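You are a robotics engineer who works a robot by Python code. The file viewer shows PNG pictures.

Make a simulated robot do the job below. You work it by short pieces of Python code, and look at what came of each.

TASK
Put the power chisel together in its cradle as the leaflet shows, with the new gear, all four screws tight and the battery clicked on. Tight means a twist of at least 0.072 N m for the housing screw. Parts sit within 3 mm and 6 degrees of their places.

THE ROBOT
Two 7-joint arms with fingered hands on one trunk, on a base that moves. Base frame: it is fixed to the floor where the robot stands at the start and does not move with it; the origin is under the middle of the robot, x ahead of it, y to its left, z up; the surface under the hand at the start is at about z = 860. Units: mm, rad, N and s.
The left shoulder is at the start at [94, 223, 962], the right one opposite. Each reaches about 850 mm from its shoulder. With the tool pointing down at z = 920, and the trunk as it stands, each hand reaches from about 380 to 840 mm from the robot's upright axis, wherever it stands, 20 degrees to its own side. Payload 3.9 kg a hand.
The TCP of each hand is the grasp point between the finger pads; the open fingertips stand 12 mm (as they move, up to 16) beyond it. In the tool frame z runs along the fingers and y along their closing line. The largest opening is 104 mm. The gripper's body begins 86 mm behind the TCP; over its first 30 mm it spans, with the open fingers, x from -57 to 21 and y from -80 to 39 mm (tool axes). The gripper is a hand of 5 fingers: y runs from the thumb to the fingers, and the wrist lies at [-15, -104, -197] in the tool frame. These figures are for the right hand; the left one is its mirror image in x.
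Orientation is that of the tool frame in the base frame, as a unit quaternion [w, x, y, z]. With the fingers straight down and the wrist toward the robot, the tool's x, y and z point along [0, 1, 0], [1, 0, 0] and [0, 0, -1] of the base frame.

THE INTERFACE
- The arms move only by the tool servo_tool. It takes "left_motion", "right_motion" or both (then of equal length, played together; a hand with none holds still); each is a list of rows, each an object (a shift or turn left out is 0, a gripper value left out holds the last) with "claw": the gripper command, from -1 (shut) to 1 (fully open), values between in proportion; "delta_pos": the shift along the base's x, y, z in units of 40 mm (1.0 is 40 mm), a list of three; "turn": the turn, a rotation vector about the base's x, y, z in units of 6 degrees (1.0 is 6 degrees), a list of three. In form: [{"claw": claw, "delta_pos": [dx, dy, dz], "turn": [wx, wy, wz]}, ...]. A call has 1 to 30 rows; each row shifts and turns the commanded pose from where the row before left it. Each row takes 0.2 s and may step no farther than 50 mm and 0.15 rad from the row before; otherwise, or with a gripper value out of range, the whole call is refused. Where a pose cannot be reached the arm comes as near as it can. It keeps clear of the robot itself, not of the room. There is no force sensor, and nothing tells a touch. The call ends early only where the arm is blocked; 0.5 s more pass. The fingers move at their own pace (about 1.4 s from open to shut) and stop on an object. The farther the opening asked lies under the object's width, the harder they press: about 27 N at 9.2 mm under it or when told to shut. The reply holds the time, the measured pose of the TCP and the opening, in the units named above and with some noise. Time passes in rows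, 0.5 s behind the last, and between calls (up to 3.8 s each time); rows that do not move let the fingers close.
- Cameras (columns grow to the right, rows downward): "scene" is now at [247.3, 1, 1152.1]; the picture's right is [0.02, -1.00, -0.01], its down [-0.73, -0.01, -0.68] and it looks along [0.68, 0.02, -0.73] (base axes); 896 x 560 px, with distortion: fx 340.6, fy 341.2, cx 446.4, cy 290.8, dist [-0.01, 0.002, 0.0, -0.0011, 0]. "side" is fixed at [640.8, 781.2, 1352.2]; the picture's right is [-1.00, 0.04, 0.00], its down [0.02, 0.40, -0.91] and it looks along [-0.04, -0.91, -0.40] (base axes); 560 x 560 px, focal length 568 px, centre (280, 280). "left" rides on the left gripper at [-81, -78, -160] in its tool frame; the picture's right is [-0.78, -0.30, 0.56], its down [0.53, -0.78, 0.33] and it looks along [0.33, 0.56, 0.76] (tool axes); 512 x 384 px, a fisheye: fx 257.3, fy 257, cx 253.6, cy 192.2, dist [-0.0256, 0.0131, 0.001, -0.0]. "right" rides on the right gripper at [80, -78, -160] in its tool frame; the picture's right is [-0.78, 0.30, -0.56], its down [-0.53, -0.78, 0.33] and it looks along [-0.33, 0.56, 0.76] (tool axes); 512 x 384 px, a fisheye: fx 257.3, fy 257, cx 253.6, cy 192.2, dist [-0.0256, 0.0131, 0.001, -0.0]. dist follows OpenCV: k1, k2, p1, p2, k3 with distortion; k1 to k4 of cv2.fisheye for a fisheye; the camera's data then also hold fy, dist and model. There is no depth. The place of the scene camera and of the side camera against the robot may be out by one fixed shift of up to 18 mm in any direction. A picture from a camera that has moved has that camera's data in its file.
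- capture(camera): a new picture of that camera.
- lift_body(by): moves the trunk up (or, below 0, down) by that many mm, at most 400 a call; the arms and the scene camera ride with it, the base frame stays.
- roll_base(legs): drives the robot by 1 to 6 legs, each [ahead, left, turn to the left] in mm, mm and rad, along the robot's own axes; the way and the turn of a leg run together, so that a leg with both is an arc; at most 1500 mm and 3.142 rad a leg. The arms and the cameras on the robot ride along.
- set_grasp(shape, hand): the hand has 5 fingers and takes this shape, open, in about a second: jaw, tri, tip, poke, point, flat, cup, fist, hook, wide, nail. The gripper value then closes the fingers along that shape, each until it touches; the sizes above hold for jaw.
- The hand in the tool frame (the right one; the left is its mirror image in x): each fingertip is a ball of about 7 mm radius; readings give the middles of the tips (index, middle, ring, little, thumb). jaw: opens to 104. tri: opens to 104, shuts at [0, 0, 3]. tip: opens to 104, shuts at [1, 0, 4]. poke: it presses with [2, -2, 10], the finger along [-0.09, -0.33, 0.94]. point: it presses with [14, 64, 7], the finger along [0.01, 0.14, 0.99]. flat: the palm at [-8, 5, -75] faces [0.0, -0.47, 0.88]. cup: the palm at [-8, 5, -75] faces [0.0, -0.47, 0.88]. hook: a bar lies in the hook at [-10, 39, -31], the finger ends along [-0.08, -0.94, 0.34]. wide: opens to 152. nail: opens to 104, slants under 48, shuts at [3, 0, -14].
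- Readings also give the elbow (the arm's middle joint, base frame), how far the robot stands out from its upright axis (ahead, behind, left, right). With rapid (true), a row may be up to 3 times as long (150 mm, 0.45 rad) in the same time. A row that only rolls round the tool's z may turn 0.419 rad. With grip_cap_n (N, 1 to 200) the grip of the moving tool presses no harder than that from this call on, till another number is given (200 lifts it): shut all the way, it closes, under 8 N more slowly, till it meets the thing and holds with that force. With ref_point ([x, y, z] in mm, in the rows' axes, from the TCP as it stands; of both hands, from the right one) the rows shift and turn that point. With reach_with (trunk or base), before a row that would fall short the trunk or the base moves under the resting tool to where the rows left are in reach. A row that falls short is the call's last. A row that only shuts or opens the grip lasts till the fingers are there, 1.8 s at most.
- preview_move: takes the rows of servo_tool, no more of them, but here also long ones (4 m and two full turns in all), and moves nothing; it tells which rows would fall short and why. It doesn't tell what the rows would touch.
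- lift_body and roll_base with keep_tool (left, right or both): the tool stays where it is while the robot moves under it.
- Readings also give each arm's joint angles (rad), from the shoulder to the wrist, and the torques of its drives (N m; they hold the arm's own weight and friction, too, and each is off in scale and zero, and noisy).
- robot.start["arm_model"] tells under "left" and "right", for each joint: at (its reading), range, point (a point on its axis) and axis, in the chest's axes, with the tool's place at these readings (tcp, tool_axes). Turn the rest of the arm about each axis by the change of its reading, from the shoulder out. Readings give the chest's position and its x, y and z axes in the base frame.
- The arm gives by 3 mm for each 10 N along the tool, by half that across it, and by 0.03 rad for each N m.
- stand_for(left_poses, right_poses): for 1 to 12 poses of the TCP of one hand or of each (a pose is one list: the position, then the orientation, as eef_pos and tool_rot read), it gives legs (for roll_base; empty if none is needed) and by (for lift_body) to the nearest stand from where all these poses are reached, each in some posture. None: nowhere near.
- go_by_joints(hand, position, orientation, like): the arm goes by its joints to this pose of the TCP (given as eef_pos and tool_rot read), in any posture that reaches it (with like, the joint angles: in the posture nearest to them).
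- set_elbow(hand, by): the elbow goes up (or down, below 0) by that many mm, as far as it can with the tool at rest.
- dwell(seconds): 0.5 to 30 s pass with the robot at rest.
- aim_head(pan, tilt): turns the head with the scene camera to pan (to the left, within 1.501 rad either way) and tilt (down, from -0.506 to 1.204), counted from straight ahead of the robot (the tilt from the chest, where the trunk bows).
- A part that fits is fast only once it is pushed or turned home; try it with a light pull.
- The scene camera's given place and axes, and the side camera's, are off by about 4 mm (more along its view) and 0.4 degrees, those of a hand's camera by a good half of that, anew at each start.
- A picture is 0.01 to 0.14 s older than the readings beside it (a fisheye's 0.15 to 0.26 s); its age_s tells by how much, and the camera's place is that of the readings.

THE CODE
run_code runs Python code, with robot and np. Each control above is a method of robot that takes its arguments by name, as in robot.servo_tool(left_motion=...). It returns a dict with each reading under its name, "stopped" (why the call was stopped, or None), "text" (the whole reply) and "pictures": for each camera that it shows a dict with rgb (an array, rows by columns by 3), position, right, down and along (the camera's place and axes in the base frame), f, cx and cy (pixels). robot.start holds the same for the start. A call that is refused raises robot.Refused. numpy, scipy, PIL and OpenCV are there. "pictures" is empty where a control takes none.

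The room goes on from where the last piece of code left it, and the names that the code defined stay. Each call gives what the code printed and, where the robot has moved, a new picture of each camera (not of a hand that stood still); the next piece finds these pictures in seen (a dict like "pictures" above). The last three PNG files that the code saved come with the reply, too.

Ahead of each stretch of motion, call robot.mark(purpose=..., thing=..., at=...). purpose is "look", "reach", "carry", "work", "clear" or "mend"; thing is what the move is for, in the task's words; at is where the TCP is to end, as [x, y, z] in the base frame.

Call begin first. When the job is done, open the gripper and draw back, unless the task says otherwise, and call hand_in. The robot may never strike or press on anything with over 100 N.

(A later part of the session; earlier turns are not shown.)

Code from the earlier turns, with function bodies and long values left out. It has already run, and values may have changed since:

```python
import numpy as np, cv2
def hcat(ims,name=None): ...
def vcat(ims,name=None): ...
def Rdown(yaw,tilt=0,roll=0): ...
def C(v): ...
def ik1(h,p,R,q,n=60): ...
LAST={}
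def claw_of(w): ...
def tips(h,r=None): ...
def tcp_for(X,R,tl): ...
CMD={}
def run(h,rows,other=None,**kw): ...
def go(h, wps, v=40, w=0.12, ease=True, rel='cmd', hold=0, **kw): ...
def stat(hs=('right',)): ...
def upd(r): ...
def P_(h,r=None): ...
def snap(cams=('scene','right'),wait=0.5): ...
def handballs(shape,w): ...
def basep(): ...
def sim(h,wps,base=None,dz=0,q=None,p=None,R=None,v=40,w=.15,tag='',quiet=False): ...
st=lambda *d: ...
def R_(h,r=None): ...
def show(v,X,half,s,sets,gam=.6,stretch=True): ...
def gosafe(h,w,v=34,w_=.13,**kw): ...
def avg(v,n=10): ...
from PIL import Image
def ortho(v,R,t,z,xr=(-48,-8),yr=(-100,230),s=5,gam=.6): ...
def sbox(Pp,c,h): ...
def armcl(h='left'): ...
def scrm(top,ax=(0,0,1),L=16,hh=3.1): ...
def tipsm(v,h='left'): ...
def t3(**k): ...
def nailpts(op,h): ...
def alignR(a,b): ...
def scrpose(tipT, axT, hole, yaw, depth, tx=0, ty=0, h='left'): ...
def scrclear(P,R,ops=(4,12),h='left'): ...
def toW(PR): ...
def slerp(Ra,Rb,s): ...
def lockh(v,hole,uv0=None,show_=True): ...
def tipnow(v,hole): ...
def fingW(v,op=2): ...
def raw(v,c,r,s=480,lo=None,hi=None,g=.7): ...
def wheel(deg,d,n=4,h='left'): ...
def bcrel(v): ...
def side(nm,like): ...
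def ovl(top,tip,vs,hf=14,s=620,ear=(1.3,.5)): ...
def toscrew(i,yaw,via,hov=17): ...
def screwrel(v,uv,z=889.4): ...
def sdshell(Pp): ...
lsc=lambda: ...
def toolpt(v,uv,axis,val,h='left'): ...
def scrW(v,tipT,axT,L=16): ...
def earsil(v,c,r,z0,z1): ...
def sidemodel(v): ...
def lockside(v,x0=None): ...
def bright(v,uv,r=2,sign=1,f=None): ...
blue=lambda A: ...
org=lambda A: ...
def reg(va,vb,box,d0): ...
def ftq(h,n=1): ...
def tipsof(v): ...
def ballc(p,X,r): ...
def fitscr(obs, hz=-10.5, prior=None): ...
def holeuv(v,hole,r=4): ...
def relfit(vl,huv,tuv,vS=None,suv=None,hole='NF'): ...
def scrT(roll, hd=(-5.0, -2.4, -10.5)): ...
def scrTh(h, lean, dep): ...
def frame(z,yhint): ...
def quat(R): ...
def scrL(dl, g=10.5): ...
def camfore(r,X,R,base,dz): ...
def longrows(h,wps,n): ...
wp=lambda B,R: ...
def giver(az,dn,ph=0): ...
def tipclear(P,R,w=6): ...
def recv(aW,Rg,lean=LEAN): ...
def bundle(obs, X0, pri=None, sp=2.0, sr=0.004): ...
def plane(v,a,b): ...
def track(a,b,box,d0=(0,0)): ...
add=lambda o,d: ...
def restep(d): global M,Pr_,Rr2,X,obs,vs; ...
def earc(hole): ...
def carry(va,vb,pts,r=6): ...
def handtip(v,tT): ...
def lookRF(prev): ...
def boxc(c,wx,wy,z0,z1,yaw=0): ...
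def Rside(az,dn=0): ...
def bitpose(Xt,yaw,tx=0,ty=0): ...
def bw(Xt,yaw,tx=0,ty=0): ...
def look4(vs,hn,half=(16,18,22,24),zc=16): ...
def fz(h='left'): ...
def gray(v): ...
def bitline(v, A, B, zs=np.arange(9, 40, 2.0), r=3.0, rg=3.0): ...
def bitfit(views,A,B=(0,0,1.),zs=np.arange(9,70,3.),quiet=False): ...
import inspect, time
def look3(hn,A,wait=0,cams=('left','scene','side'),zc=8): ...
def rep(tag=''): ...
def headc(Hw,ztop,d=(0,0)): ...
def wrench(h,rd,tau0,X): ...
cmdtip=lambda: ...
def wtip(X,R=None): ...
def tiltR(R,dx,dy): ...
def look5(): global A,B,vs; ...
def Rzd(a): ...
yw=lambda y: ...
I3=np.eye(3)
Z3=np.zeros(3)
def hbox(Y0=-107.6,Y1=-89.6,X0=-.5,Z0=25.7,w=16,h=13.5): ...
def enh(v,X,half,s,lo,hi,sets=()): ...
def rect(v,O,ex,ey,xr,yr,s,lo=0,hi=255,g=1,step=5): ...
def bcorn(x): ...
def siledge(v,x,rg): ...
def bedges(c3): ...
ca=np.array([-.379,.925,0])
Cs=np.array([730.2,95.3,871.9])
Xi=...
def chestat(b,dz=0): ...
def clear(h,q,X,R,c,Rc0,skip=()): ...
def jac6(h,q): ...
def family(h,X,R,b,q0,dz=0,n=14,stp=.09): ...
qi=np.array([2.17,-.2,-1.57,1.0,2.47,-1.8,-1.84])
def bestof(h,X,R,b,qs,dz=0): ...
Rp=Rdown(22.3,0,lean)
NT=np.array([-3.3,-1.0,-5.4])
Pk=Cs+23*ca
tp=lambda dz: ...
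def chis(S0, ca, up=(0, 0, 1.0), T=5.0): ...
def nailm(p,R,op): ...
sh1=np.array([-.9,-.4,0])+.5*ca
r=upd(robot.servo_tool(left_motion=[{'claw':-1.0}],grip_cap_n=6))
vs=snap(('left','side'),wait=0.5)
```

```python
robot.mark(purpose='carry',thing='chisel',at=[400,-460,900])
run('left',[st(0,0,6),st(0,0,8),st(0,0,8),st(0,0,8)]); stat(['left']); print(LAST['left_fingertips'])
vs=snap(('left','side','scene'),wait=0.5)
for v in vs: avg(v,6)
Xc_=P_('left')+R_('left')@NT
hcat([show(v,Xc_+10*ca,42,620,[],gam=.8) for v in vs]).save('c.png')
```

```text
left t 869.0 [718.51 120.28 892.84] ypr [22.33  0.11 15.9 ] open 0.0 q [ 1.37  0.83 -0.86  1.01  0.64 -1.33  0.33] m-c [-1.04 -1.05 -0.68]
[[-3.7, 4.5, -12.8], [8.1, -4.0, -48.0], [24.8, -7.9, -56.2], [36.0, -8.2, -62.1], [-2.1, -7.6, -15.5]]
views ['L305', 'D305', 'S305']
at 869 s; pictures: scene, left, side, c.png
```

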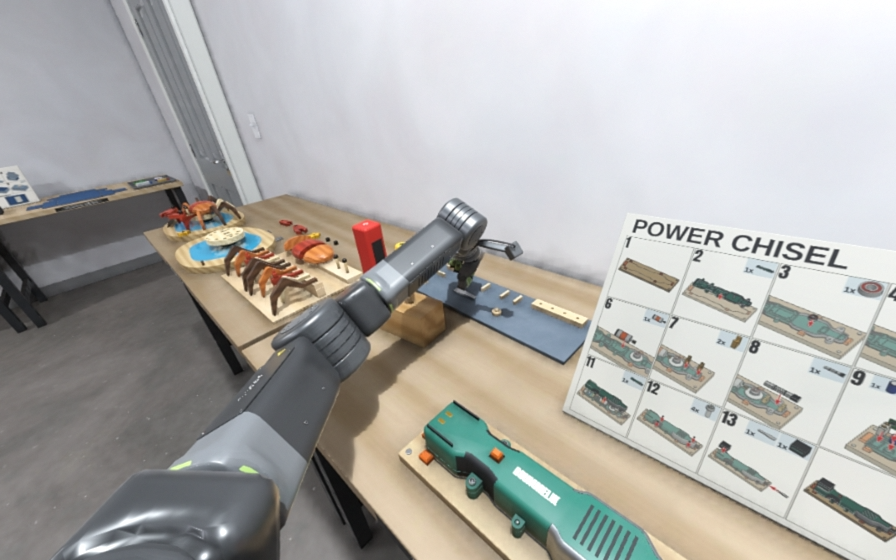

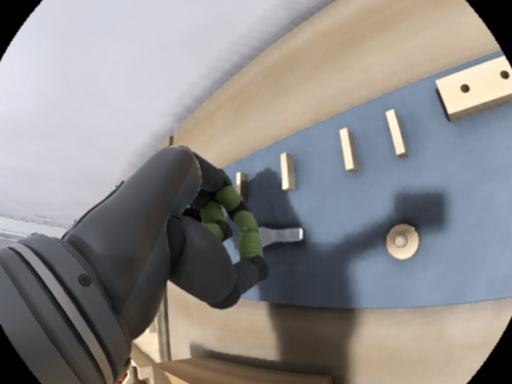

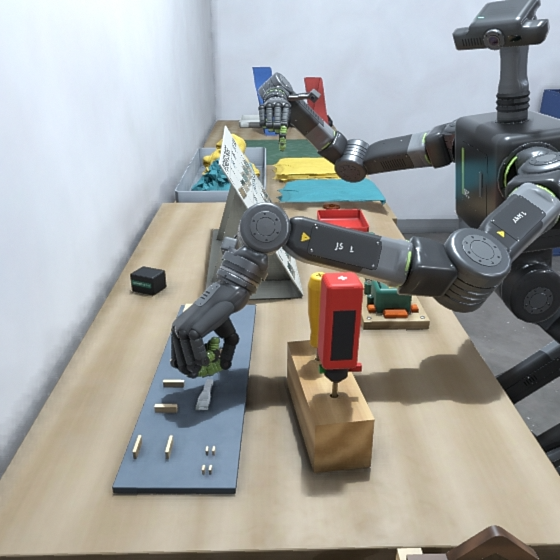

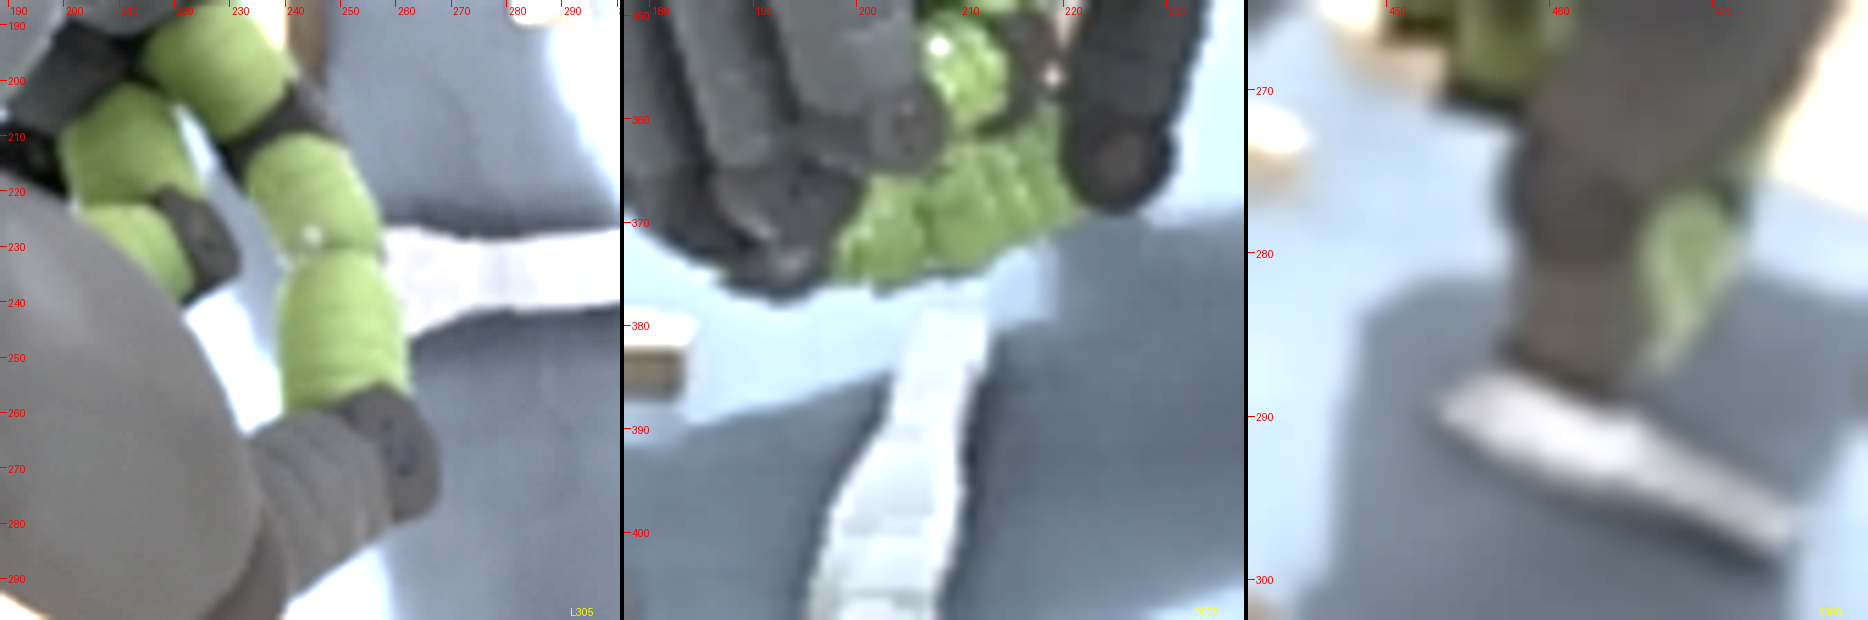

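```python
ims=[ortho(v,I3,Z3,874.4,(685,755),(80,170),7) for v in ('L305','D305')]
ims=[i if isinstance(i,Image.Image) else Image.fromarray(i) for i in ims]
top=hcat(ims)
bot=hcat([enh('L305',np.array([713,105,872.]),22,630,60,200),enh('L302',np.array([727,103,872.]),22,630,40,170)])
vcat([top,bot]).save('c.png')
print(C('L305')['position'],C('L302')['position'])
```

```text
[ 691.8   -23.51 1022.9 ] [ 694.19  -21.8  1021.  ]
at 869 s; pictures: c.png
```

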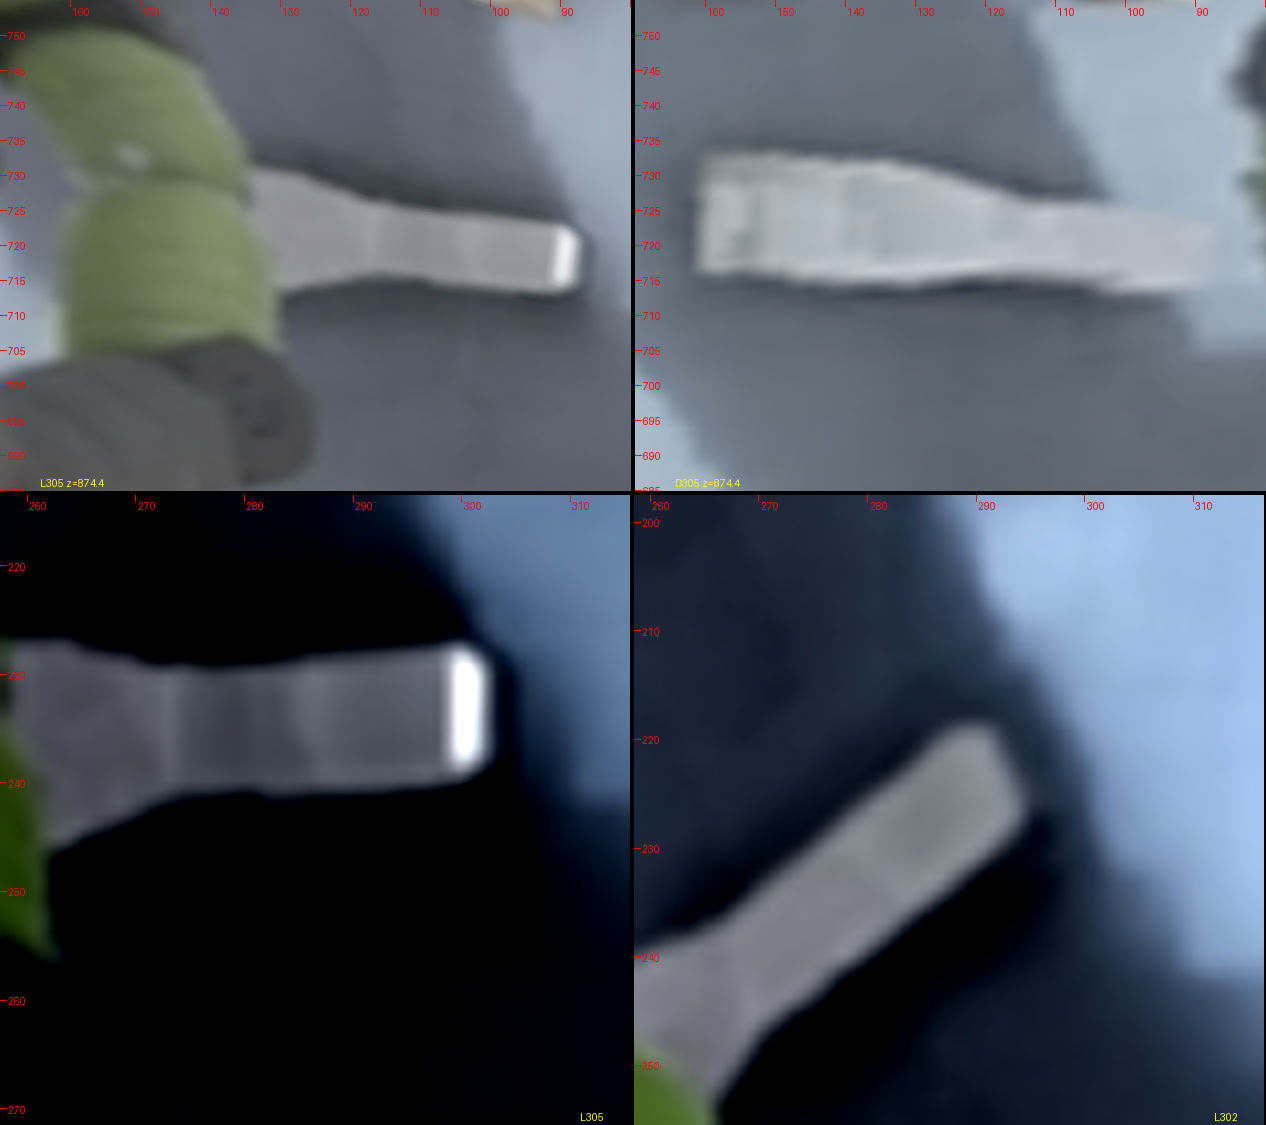

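```python
ca=np.array([.096,.995,0]); ca/=np.linalg.norm(ca); Cs=np.array([718.1,89.5,872.4]); Pk=Cs+22*ca; Pk[2]=869.4
TT=np.array([-.3,0,3.5]); qn=np.array(LAST['left_joint angles'])
for lean in (18,22,26,30):
    Rp=Rdown(-5.5,0,lean); Xp=tcp_for(Pk+[0,0,7],Rp,TT); c,Rc0=chestat(basep()); 
    q,e=ik1('left',Rc0.T@(Xp-c),Rc0.T@Rp,qn); print(lean,Xp.round(1),clear('left',q,Xp,Rp,c,Rc0)[0],q.round(2))
    print('    ins',bestof('left',Xi,Rdown(-181,0,lean),(70,-300,0),[qi]))
hb=handballs('tip',24); print(type(hb),len(hb),hb[0])
```

```text
18 [720.1 110.6 879.8] (-3, 'ydrv', 'fore') [ 1.29  0.92 -0.82  1.07  0.93 -1.13 -0.16]
    ins (0.31, 2, (37, 'tool', 'palm'), [436, -123, 1021], array([ 1.49, -0.09, -1.27,  1.38,  1.99, -1.65, -1.74]))
22 [720.1 110.4 879.8] (7, 'ydrv', 'fore') [ 1.28  0.93 -0.85  1.12  0.86 -1.12 -0.12]
    ins (0.37, 2, (33, 'tool', 'palm'), [440, -104, 1036], array([ 1.55, -0.03, -1.35,  1.42,  2.08, -1.53, -1.81]))
26 [720.1 110.1 879.7] (17, 'ydrv', 'fore') [ 1.27  0.93 -0.88  1.17  0.79 -1.12 -0.09]
    ins (0.41, 2, (29, 'tool', 'palm'), [440, -92, 1028], array([ 1.52,  0.  , -1.33,  1.47,  2.08, -1.49, -1.85]))
30 [720.1 109.9 879.6] (27, 'ydrv', 'fore') [ 1.27  0.94 -0.91  1.21  0.72 -1.12 -0.05]
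    ins (0.44, 2, (25, 'tool', 'palm'), [439, -80, 1019], array([ 1.49,  0.04, -1.32,  1.5 ,  2.07, -1.45, -1.89]))
<class 'list'> 72 (array([ 0.5, 19.3,  3.6]), 7.3)
at 869 s; pictures: none, as the robot has not moved
```

```python
lean=27; Rp=Rdown(-5.5,0,lean)
tp=lambda dz: tcp_for(Pk+[0,0,7.3+dz],Rp,TT)
robot.mark(purpose='mend',thing='chisel',at=[float(x) for x in tp(0).round(0)])
r=gosafe('left',[(tp(32),Rp,None)],v=20)
upd(robot.set_grasp(shape='tip',hand='left'))
c22=float(claw_of(22))
r=upd(robot.servo_tool(left_motion=[{'claw':c22}],grip_cap_n=12))
r=gosafe('left',[(tp(11),Rp,c22)],v=12); stat(['left']); print(LAST['left_elbow'],armcl('left'),LAST['left_fingertips'])
vs=snap(('left','scene','side'),wait=0.5)
for v in vs: avg(v,6)
def tipm(p,R,h='left'):
    ft=np.array(LAST[h+'_fingertips']); return [p+R@ft[i] for i in (0,4)]
tb=tipm(P_('left'),R_('left')); print([(t-Pk).round(1) for t in tb])
drop=[np.array([t-[0,0,z] for z in np.arange(0,19,1.)]) for t in tb]
hcat([show(v,Pk+[0,0,8],40,620,[((255,0,0),chis(Cs,ca,T=6)),((0,0,255),drop+[ballc(C(v),t,7.3) for t in tb])],gam=1.) for v in vs]).save('c.png')
```

```text
rows 6 err [ 0.92 -0.3  -0.8 ] [-0.19 -0.    0.03] meas-cmd [ 0.92 -0.3  -0.8 ] [-0.19 -0.    0.03]
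rows 2 err [-0.45  0.11 -0.77] [-0.18 -0.    0.15] meas-cmd [-0.45  0.11 -0.77] [-0.18 -0.    0.15]
left t 875.3 [719.63 110.19 890.19] ypr [-5.35 -0.02 26.82] open 20.2 q [ 1.3   0.94 -0.89  1.18  0.79 -1.14 -0.08] m-c [-0.45  0.11 -0.77]
[309.0, 61.2, 1011.8] [(21, 'ydrv', 'fore'), (84, 'block', 'fore')] [[-1.4, 18.5, 3.9], [8.9, -4.3, -46.6], [25.0, -6.5, -54.6], [37.1, -9.2, -62.0], [0.0, -18.8, 3.3]]
views ['L306', 'S306', 'D306']
[array([18.2, -2.3, 16.8]), array([-18.8,   2.2,  17.9])]
at 876 s; pictures: scene, left, side, c.png
```

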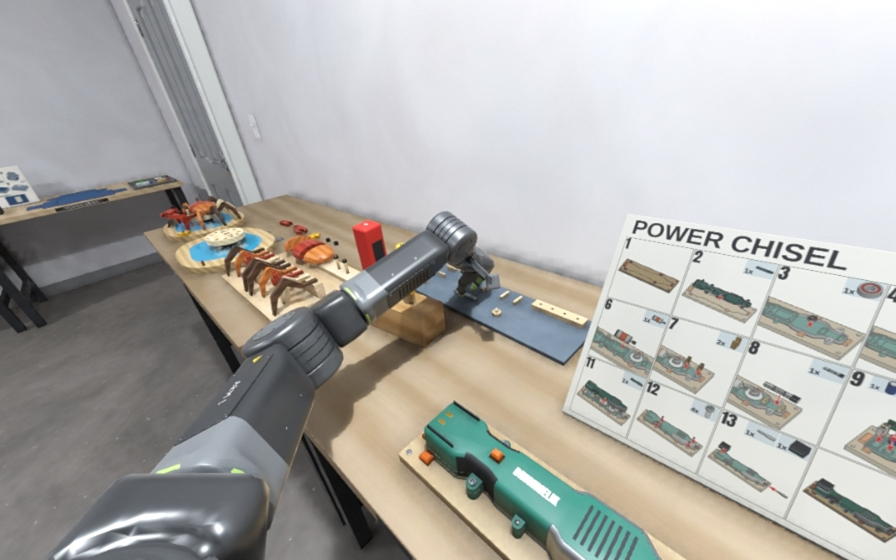

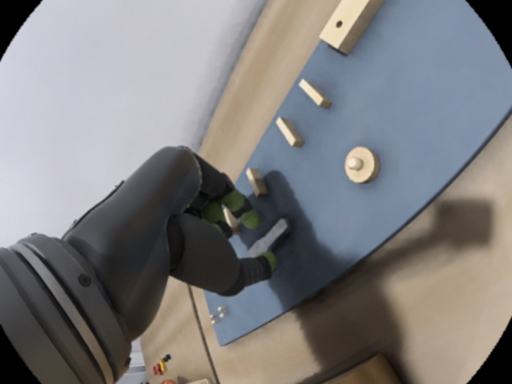

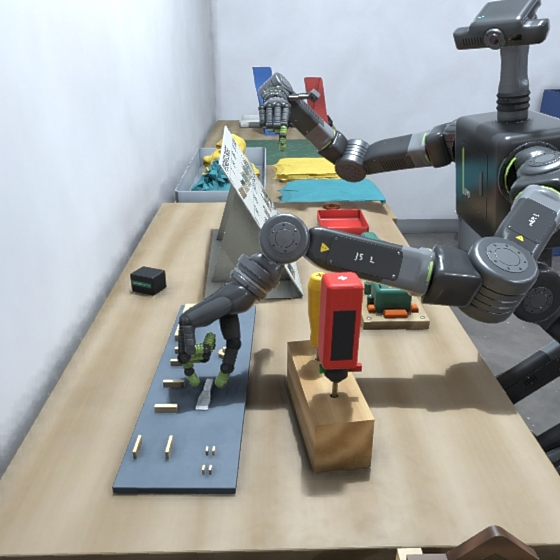

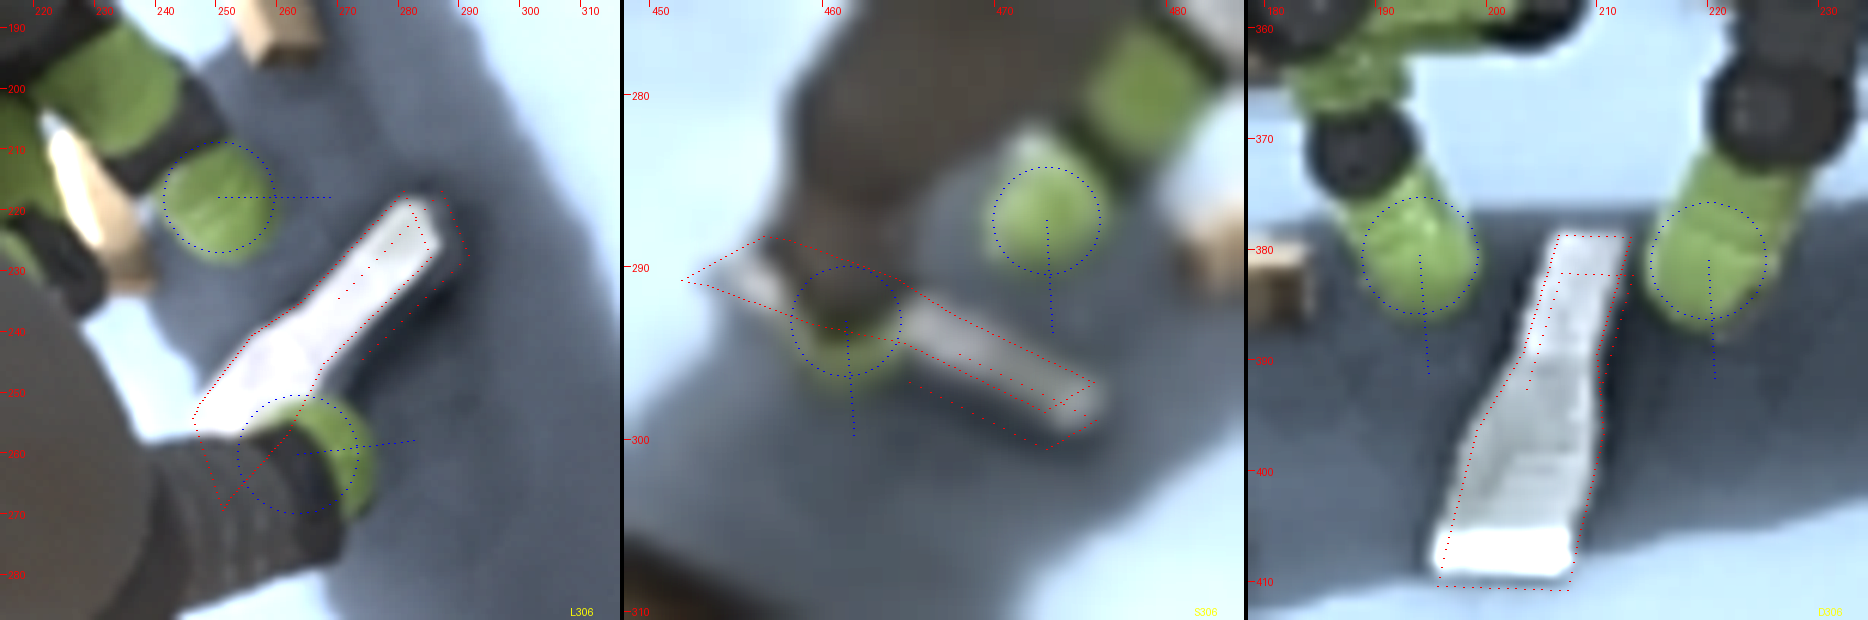

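```python
Hw=Pk.copy()
run('left',[st(0.3,0.3,-4),st(0,0,-3.5)]); TL0=np.array(LAST['left_joint torques']); print([(t-Pk).round(1) for t in tipm(P_('left'),R_('left'))])
run('left',[st(0,0,-2.2),st(0,0,-2.0)]); print([(t-Pk).round(1) for t in tipm(P_('left'),R_('left'))],fz().round(1),LAST['left_fingertips'][0],LAST['left_fingertips'][4],armcl('left'))
```

```text
[array([17.9, -2.4,  9.8]), array([-19.1,   2.1,  11. ])]
[array([17.9, -1.7,  9.9]), array([-17.2,   0.7,  10.3])] [-0.7 -0.6  4.1] [0.6, 17.1, 4.0] [0.1, -18.1, 3.1] [(19, 'ydrv', 'fore'), (77, 'block', 'fore')]
at 877 s; pictures: scene, left, side
```

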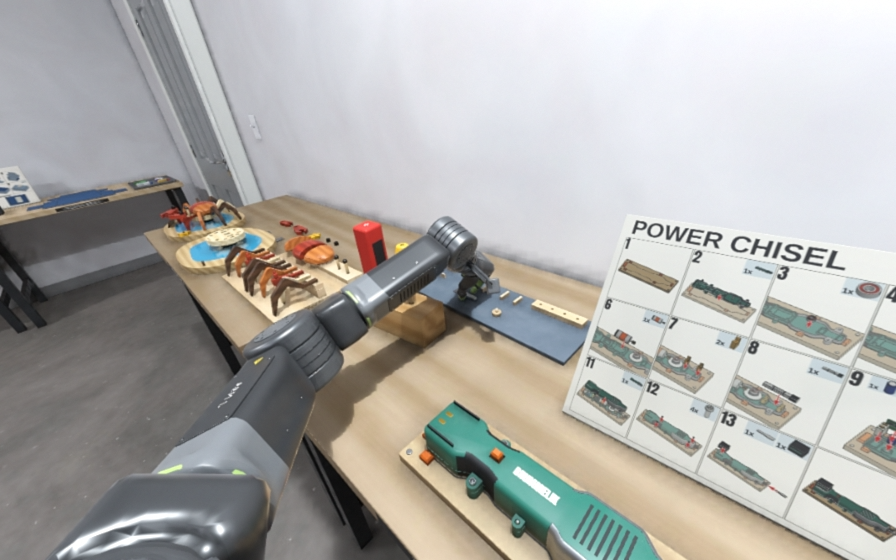

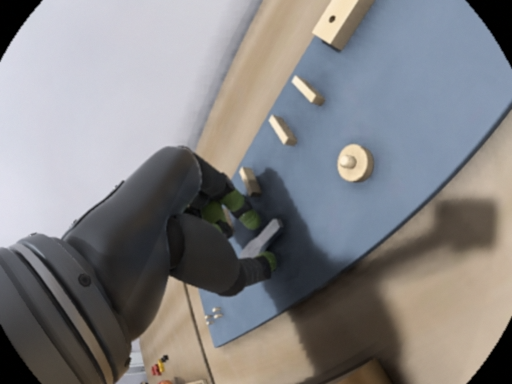

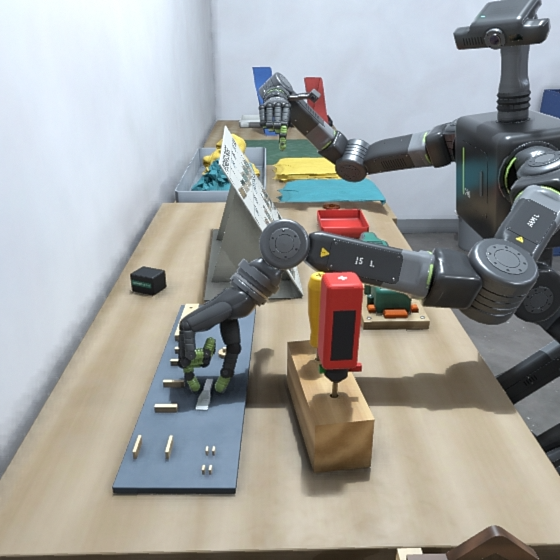

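```python
vs=snap(('left','scene','side'),wait=0)
for v in vs: avg(v,8)
tb=tipm(P_('left'),R_('left'))
drop=[np.array([t-[0,0,z] for z in np.arange(0,10.5,1.)]) for t in tb]
hcat([show(v,Pk+[0,0,6],30,620,[((255,0,0),chis(Cs,ca,T=6)),((0,0,255),drop+[ballc(C(v),t,7.3) for t in tb])],gam=.8) for v in vs]).save('c.png')
```

```text
views ['L307', 'S307', 'D307']
at 877 s; pictures: c.png
```

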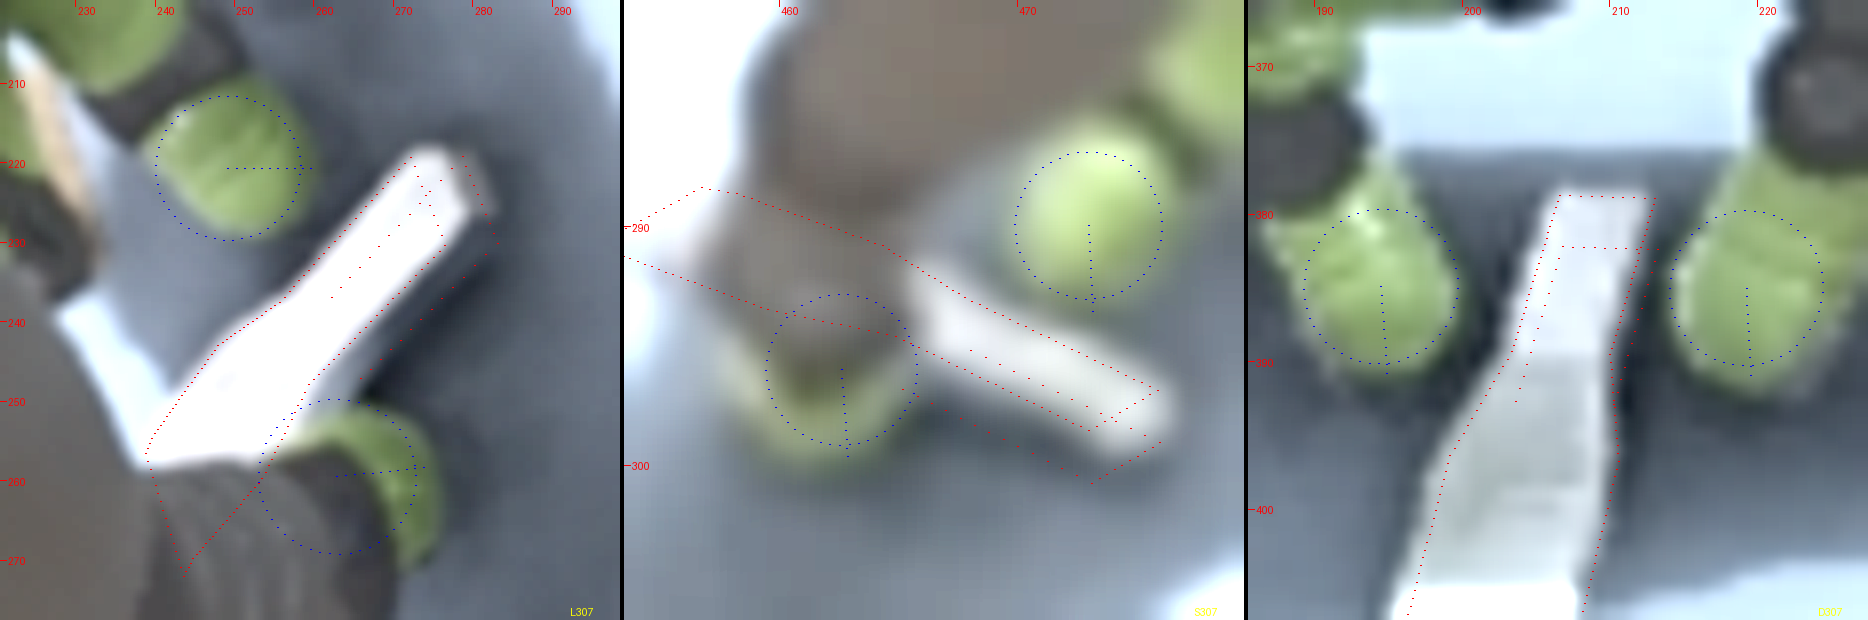

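```python
r=upd(robot.servo_tool(left_motion=[{'claw':-1.0}],grip_cap_n=12)); print(r['stopped']); stat(['left']); print(fz().round(1)); print(LAST['left_fingertips'])
vs=snap(('left','scene','side'),wait=0.5); print(LAST['left_opening'])
for v in vs: avg(v,5)
tb=tipm(P_('left'),R_('left')); print([(t-Pk).round(1) for t in tb])
hcat([show(v,Pk+[0,0,6],34,620,[((255,0,0),chis(Cs,ca,T=6)),((0,0,255),[ballc(C(v),t,7.3) for t in tb])],gam=.8) for v in vs]).save('c.png')
```

```text
None
left t 878.2 [722.34 110.   884.71] ypr [-5.45 -0.6  26.91] open 3.1 q [ 1.28  0.94 -0.89  1.18  0.78 -1.11 -0.07] m-c [ 1.95 -0.38  5.46]
[ 0.5 -1.1  6.6]
[[-0.8, 11.1, 4.8], [8.9, -4.3, -46.6], [25.0, -6.5, -54.6], [37.1, -9.2, -62.0], [-0.2, -10.4, 3.2]]
views ['L308', 'S308', 'D308']
0.0
[array([10.6, -0.7, 10.5]), array([-6.2,  1.4, 13.1])]
at 879 s; pictures: scene, left, side, c.png
```

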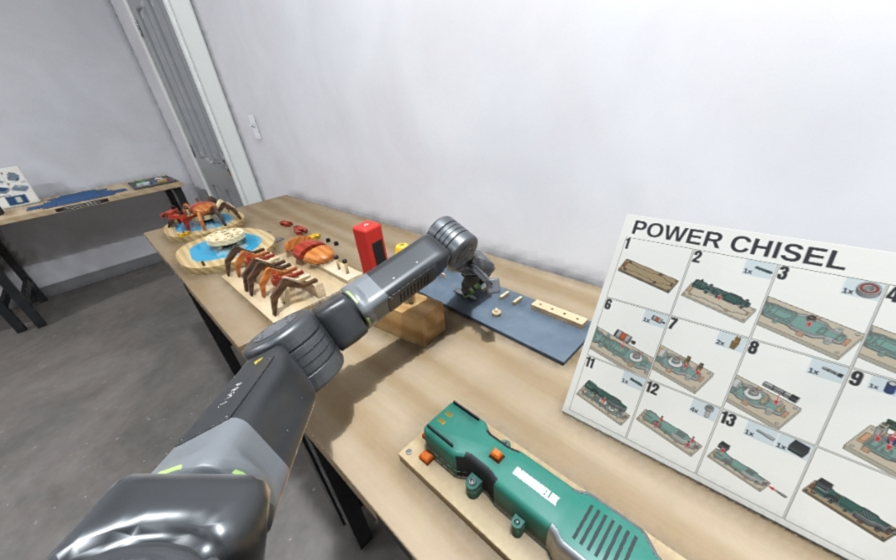

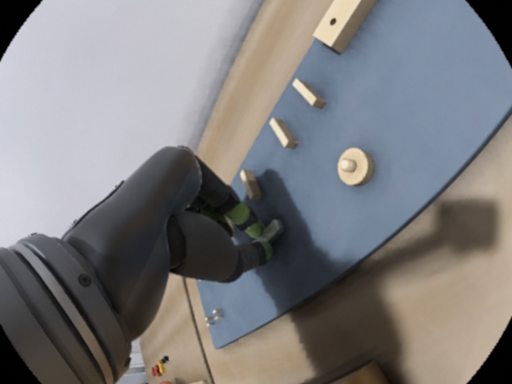

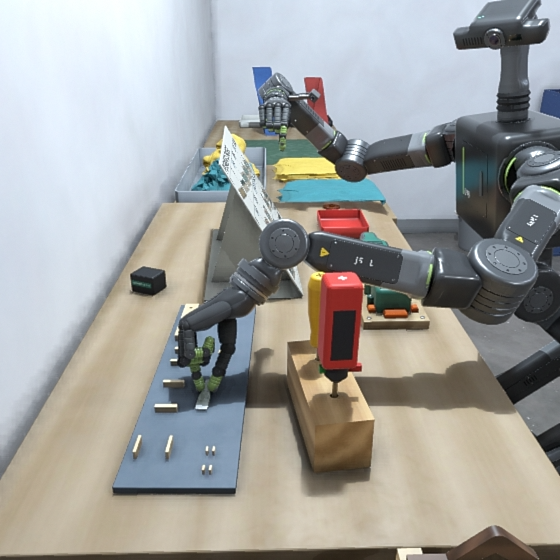

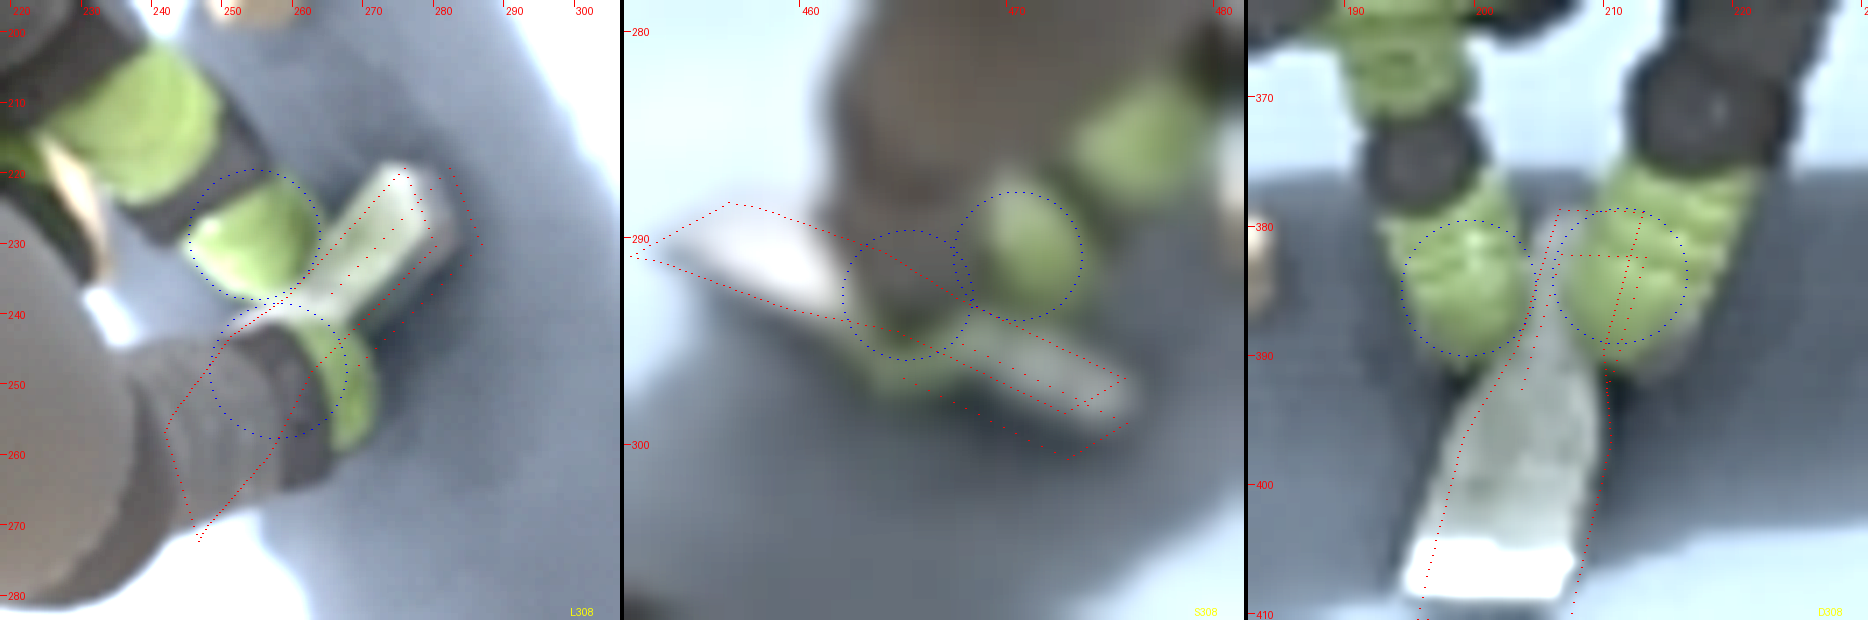

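```python
ims=[ortho(v,I3,Z3,872,(655,800),(-70,190),4) for v in ('L298','L305','D305')]
ims=[i if isinstance(i,Image.Image) else Image.fromarray(i) for i in ims]
vcat([ims[1],ims[2]]).save('c.png')
qn=np.array(LAST['left_joint angles']); c,Rc0=chestat(basep())
for yaw in (5,15,25):
    for py in (70,55,40):
        Rp_=Rdown(yaw,0,0); Xp=tcp_for([720,py,869.4],Rp_,NT); q,e=ik1('left',Rc0.T@(Xp-c),Rc0.T@Rp_,qn); print(yaw,py,round(e,3),clear('left',q,Xp,Rp_,c,Rc0)[0])
```

```text
5 70 0.0 (-8, 'ydrv', 'fore')
5 55 0.0 (4, 'ydrv', 'fore')
5 40 0.0 (17, 'ydrv', 'fore')
15 70 0.0 (7, 'ydrv', 'fore')
15 55 0.0 (19, 'ydrv', 'fore')
15 40 0.0 (32, 'ydrv', 'fore')
25 70 0.0 (22, 'ydrv', 'fore')
25 55 0.0 (35, 'ydrv', 'fore')
25 40 0.0 (47, 'ydrv', 'fore')
at 879 s; pictures: c.png
```

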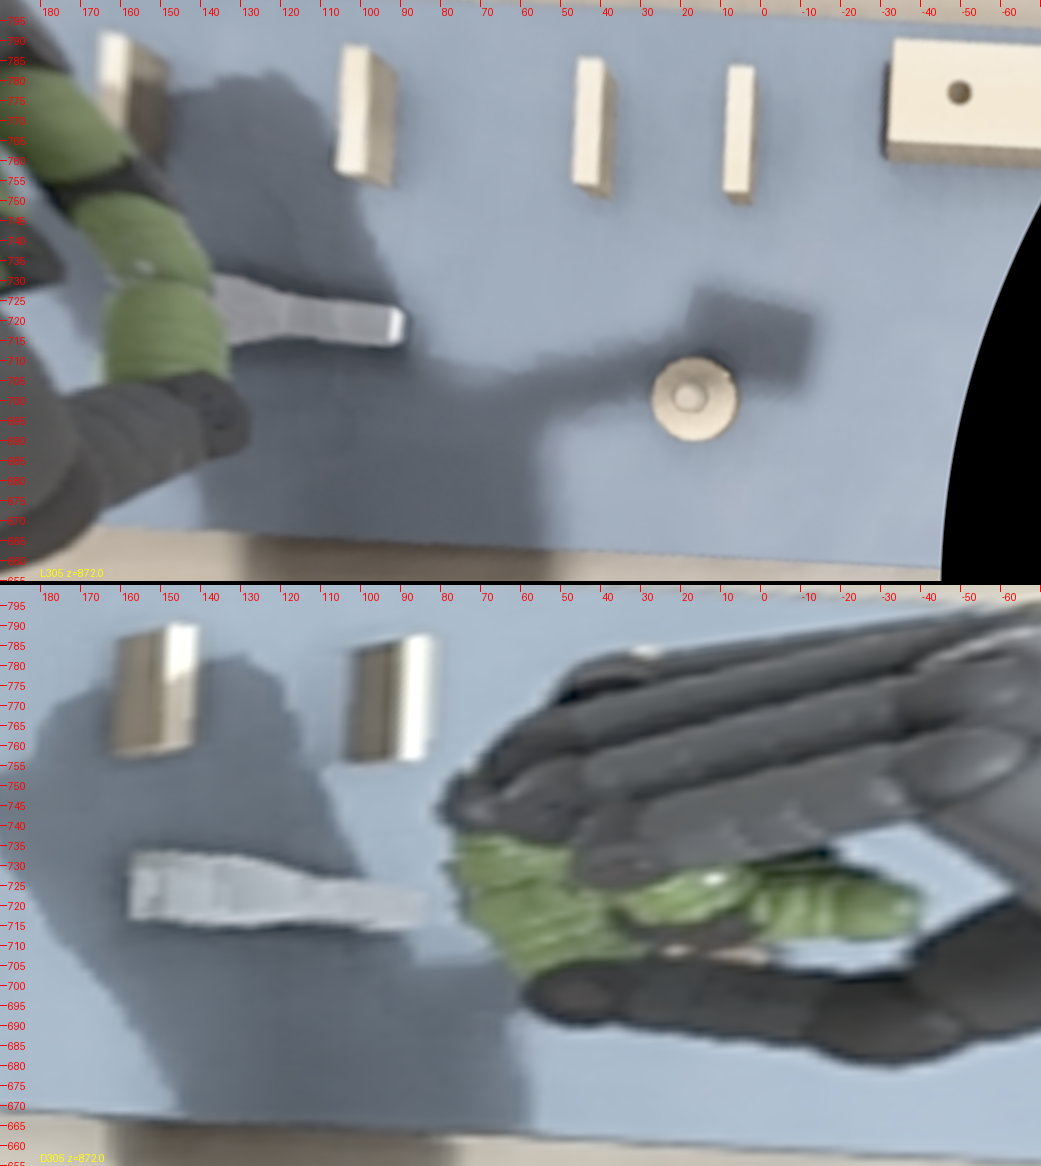

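```python
robot.mark(purpose='mend',thing='chisel',at=[726,42,880])
p0,R0=CMD['left'][0].copy(),CMD['left'][1].copy(); X0=p0+R0@TT
wps=[]
for a in (.25,.5,.75,1):
    R_n=Rzd(25.5*a)@R0; wps.append((tcp_for(X0+np.array([5,-70,0])*a+[0,0,.6],R_n,TT),R_n,None))
print(sim('left',wps))
r=gosafe('left',wps,v=7,w_=.06); stat(['left']); print(LAST['left_fingertips'])
vs=snap(('left','scene','side'),wait=0.5)
ims=[ortho(v,I3,Z3,874.4,(680,765),(0,130),6) for v in (vs[0],vs[2])]
ims=[i if isinstance(i,Image.Image) else Image.fromarray(i) for i in ims]; hcat(ims).save('c.png')
```

```text
rows 3 ikerr 0.000 margin (0.53, 6, 2) {'ydrv': (51, 'fore', 0)} q [ 1.36  0.71 -0.97  1.14  0.45 -1.48  0.45] elbow [ 365.    7. 1005.]
[ 1.36  0.71 -0.97  1.14  0.45 -1.48  0.45]
rows 12 err [-0.78  0.44  3.05] [ 0.24 -0.26 -0.04] meas-cmd [-0.78  0.44  3.05] [ 0.24 -0.26 -0.04]
left t 881.5 [725.18  40.9  882.9 ] ypr [19.96 -0.32 27.14] open 0.0 q [ 1.37  0.72 -0.99  1.16  0.47 -1.48  0.47] m-c [-0.78  0.44  3.05]
[[-1.4, -0.1, 2.6], [9.1, -1.4, -59.5], [24.2, -5.0, -64.7], [37.1, -4.6, -70.5], [7.2, -4.4, 1.4]]
views ['L309', 'S309', 'D309']
at 882 s; pictures: scene, left, side, c.png
```

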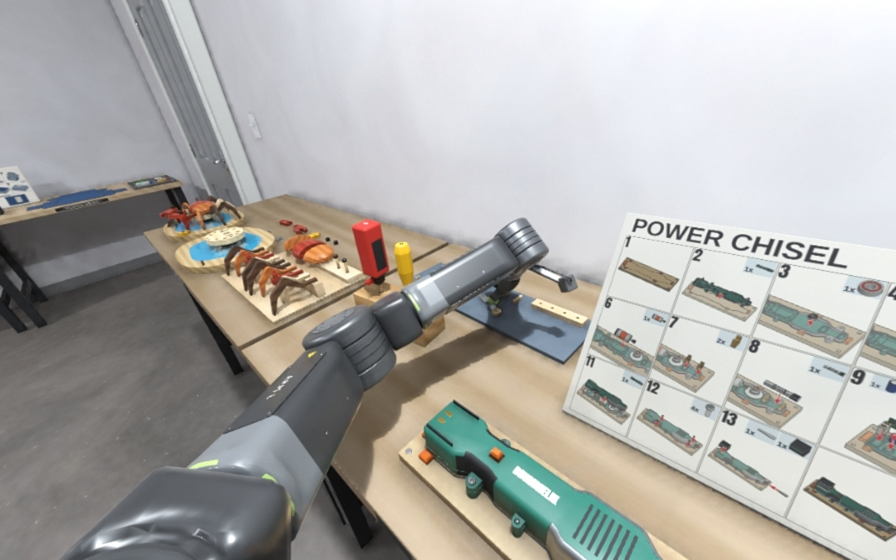

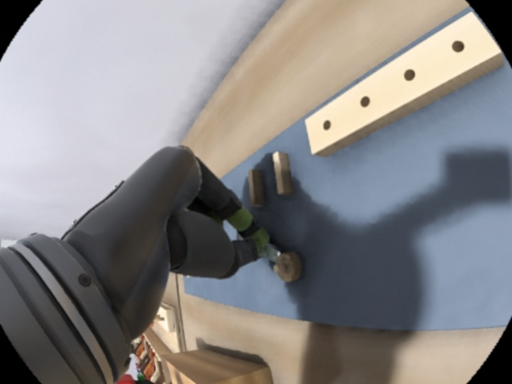

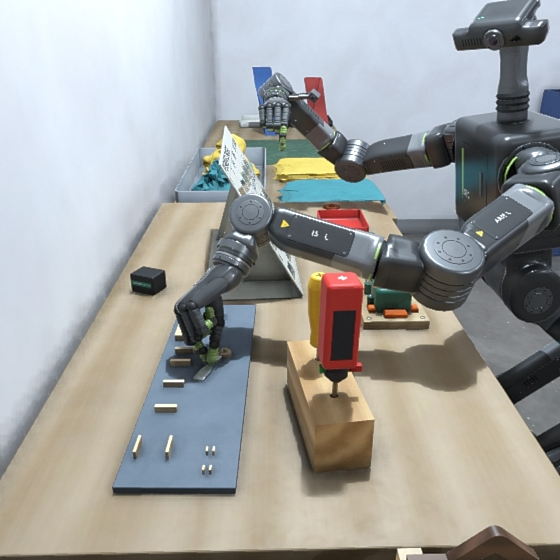

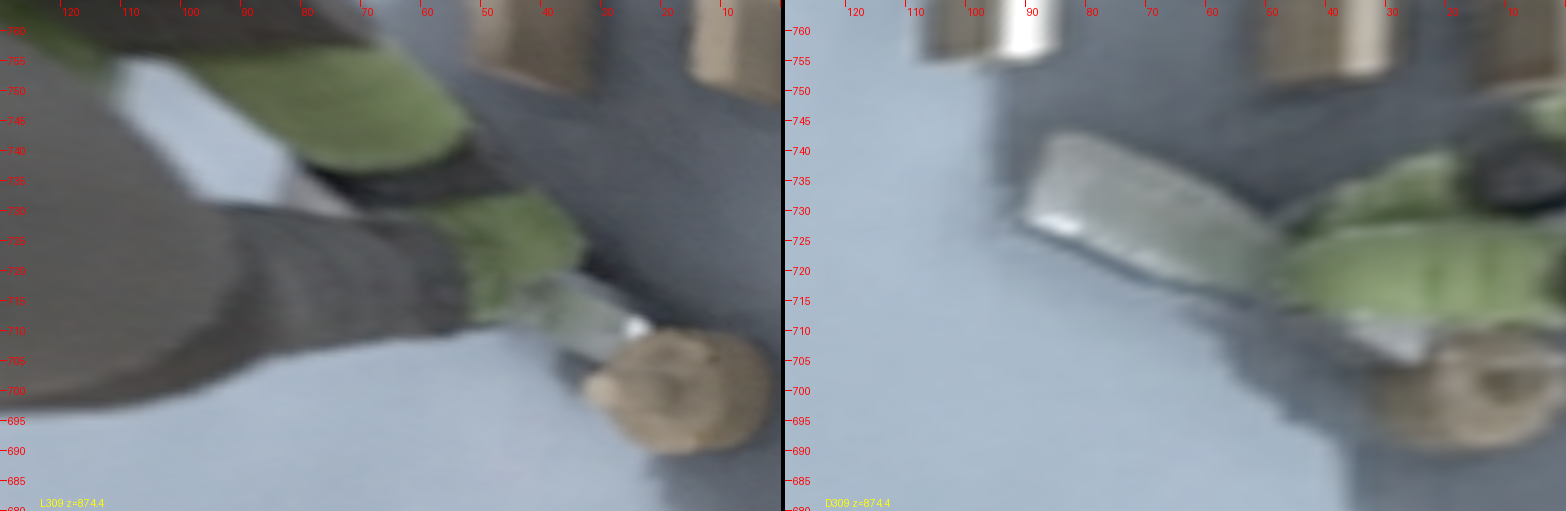

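```python
Rp=Rdown(15,0,0); c44=float(claw_of(44))
wps=[(CMD['left'][0]+[0,0,14],CMD['left'][1],None),(np.array([729,64,905.]),Rp,None)]
print(sim('left',wps))
r=gosafe('left',wps,v=14,w_=.12)
upd(robot.set_grasp(shape='nail',hand='left'))
r=upd(robot.servo_tool(left_motion=[{'claw':c44}],grip_cap_n=5)); stat(['left']); print(LAST['left_fingertips'],armcl('left'))
vs=snap(('left','scene','side'),wait=0.5)
for v in vs: avg(v,8)
ims=[ortho(v,I3,Z3,873.5,(680,790),(0,120),6) for v in (vs[0],vs[2])]
ims=[i if isinstance(i,Image.Image) else Image.fromarray(i) for i in ims]; hcat(ims).save('c.png')
```

```text
rows 4 ikerr 0.000 margin (0.55, 6, 0) {'ydrv': (26, 'fore', 3)} q [ 1.33  0.84 -0.74  1.06  0.88 -1.29  0.28] elbow [ 335.   42. 1011.]
[ 1.33  0.84 -0.74  1.06  0.88 -1.29  0.28]
rows 7 err [-0.94 -0.77  0.76] [-0.08 -0.21  0.11] meas-cmd [-0.94 -0.77  0.76] [-0.08 -0.21  0.11]
left t 887.0 [728.08  63.11 905.82] ypr [15.1  -0.19 -0.1 ] open 43.0 q [ 1.32  0.85 -0.71  1.08  0.87 -1.29  0.29] m-c [-0.92 -0.89  0.82]
[[-0.6, 27.9, -13.2], [9.4, -3.9, -48.1], [25.6, -7.2, -56.2], [36.1, -7.4, -63.8], [-0.8, -29.4, -14.2]] [(26, 'ydrv', 'fore'), (86, 'rdrv', 'fore')]
views ['L310', 'S310', 'D310']
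at 887 s; pictures: scene, left, side, c.png
```

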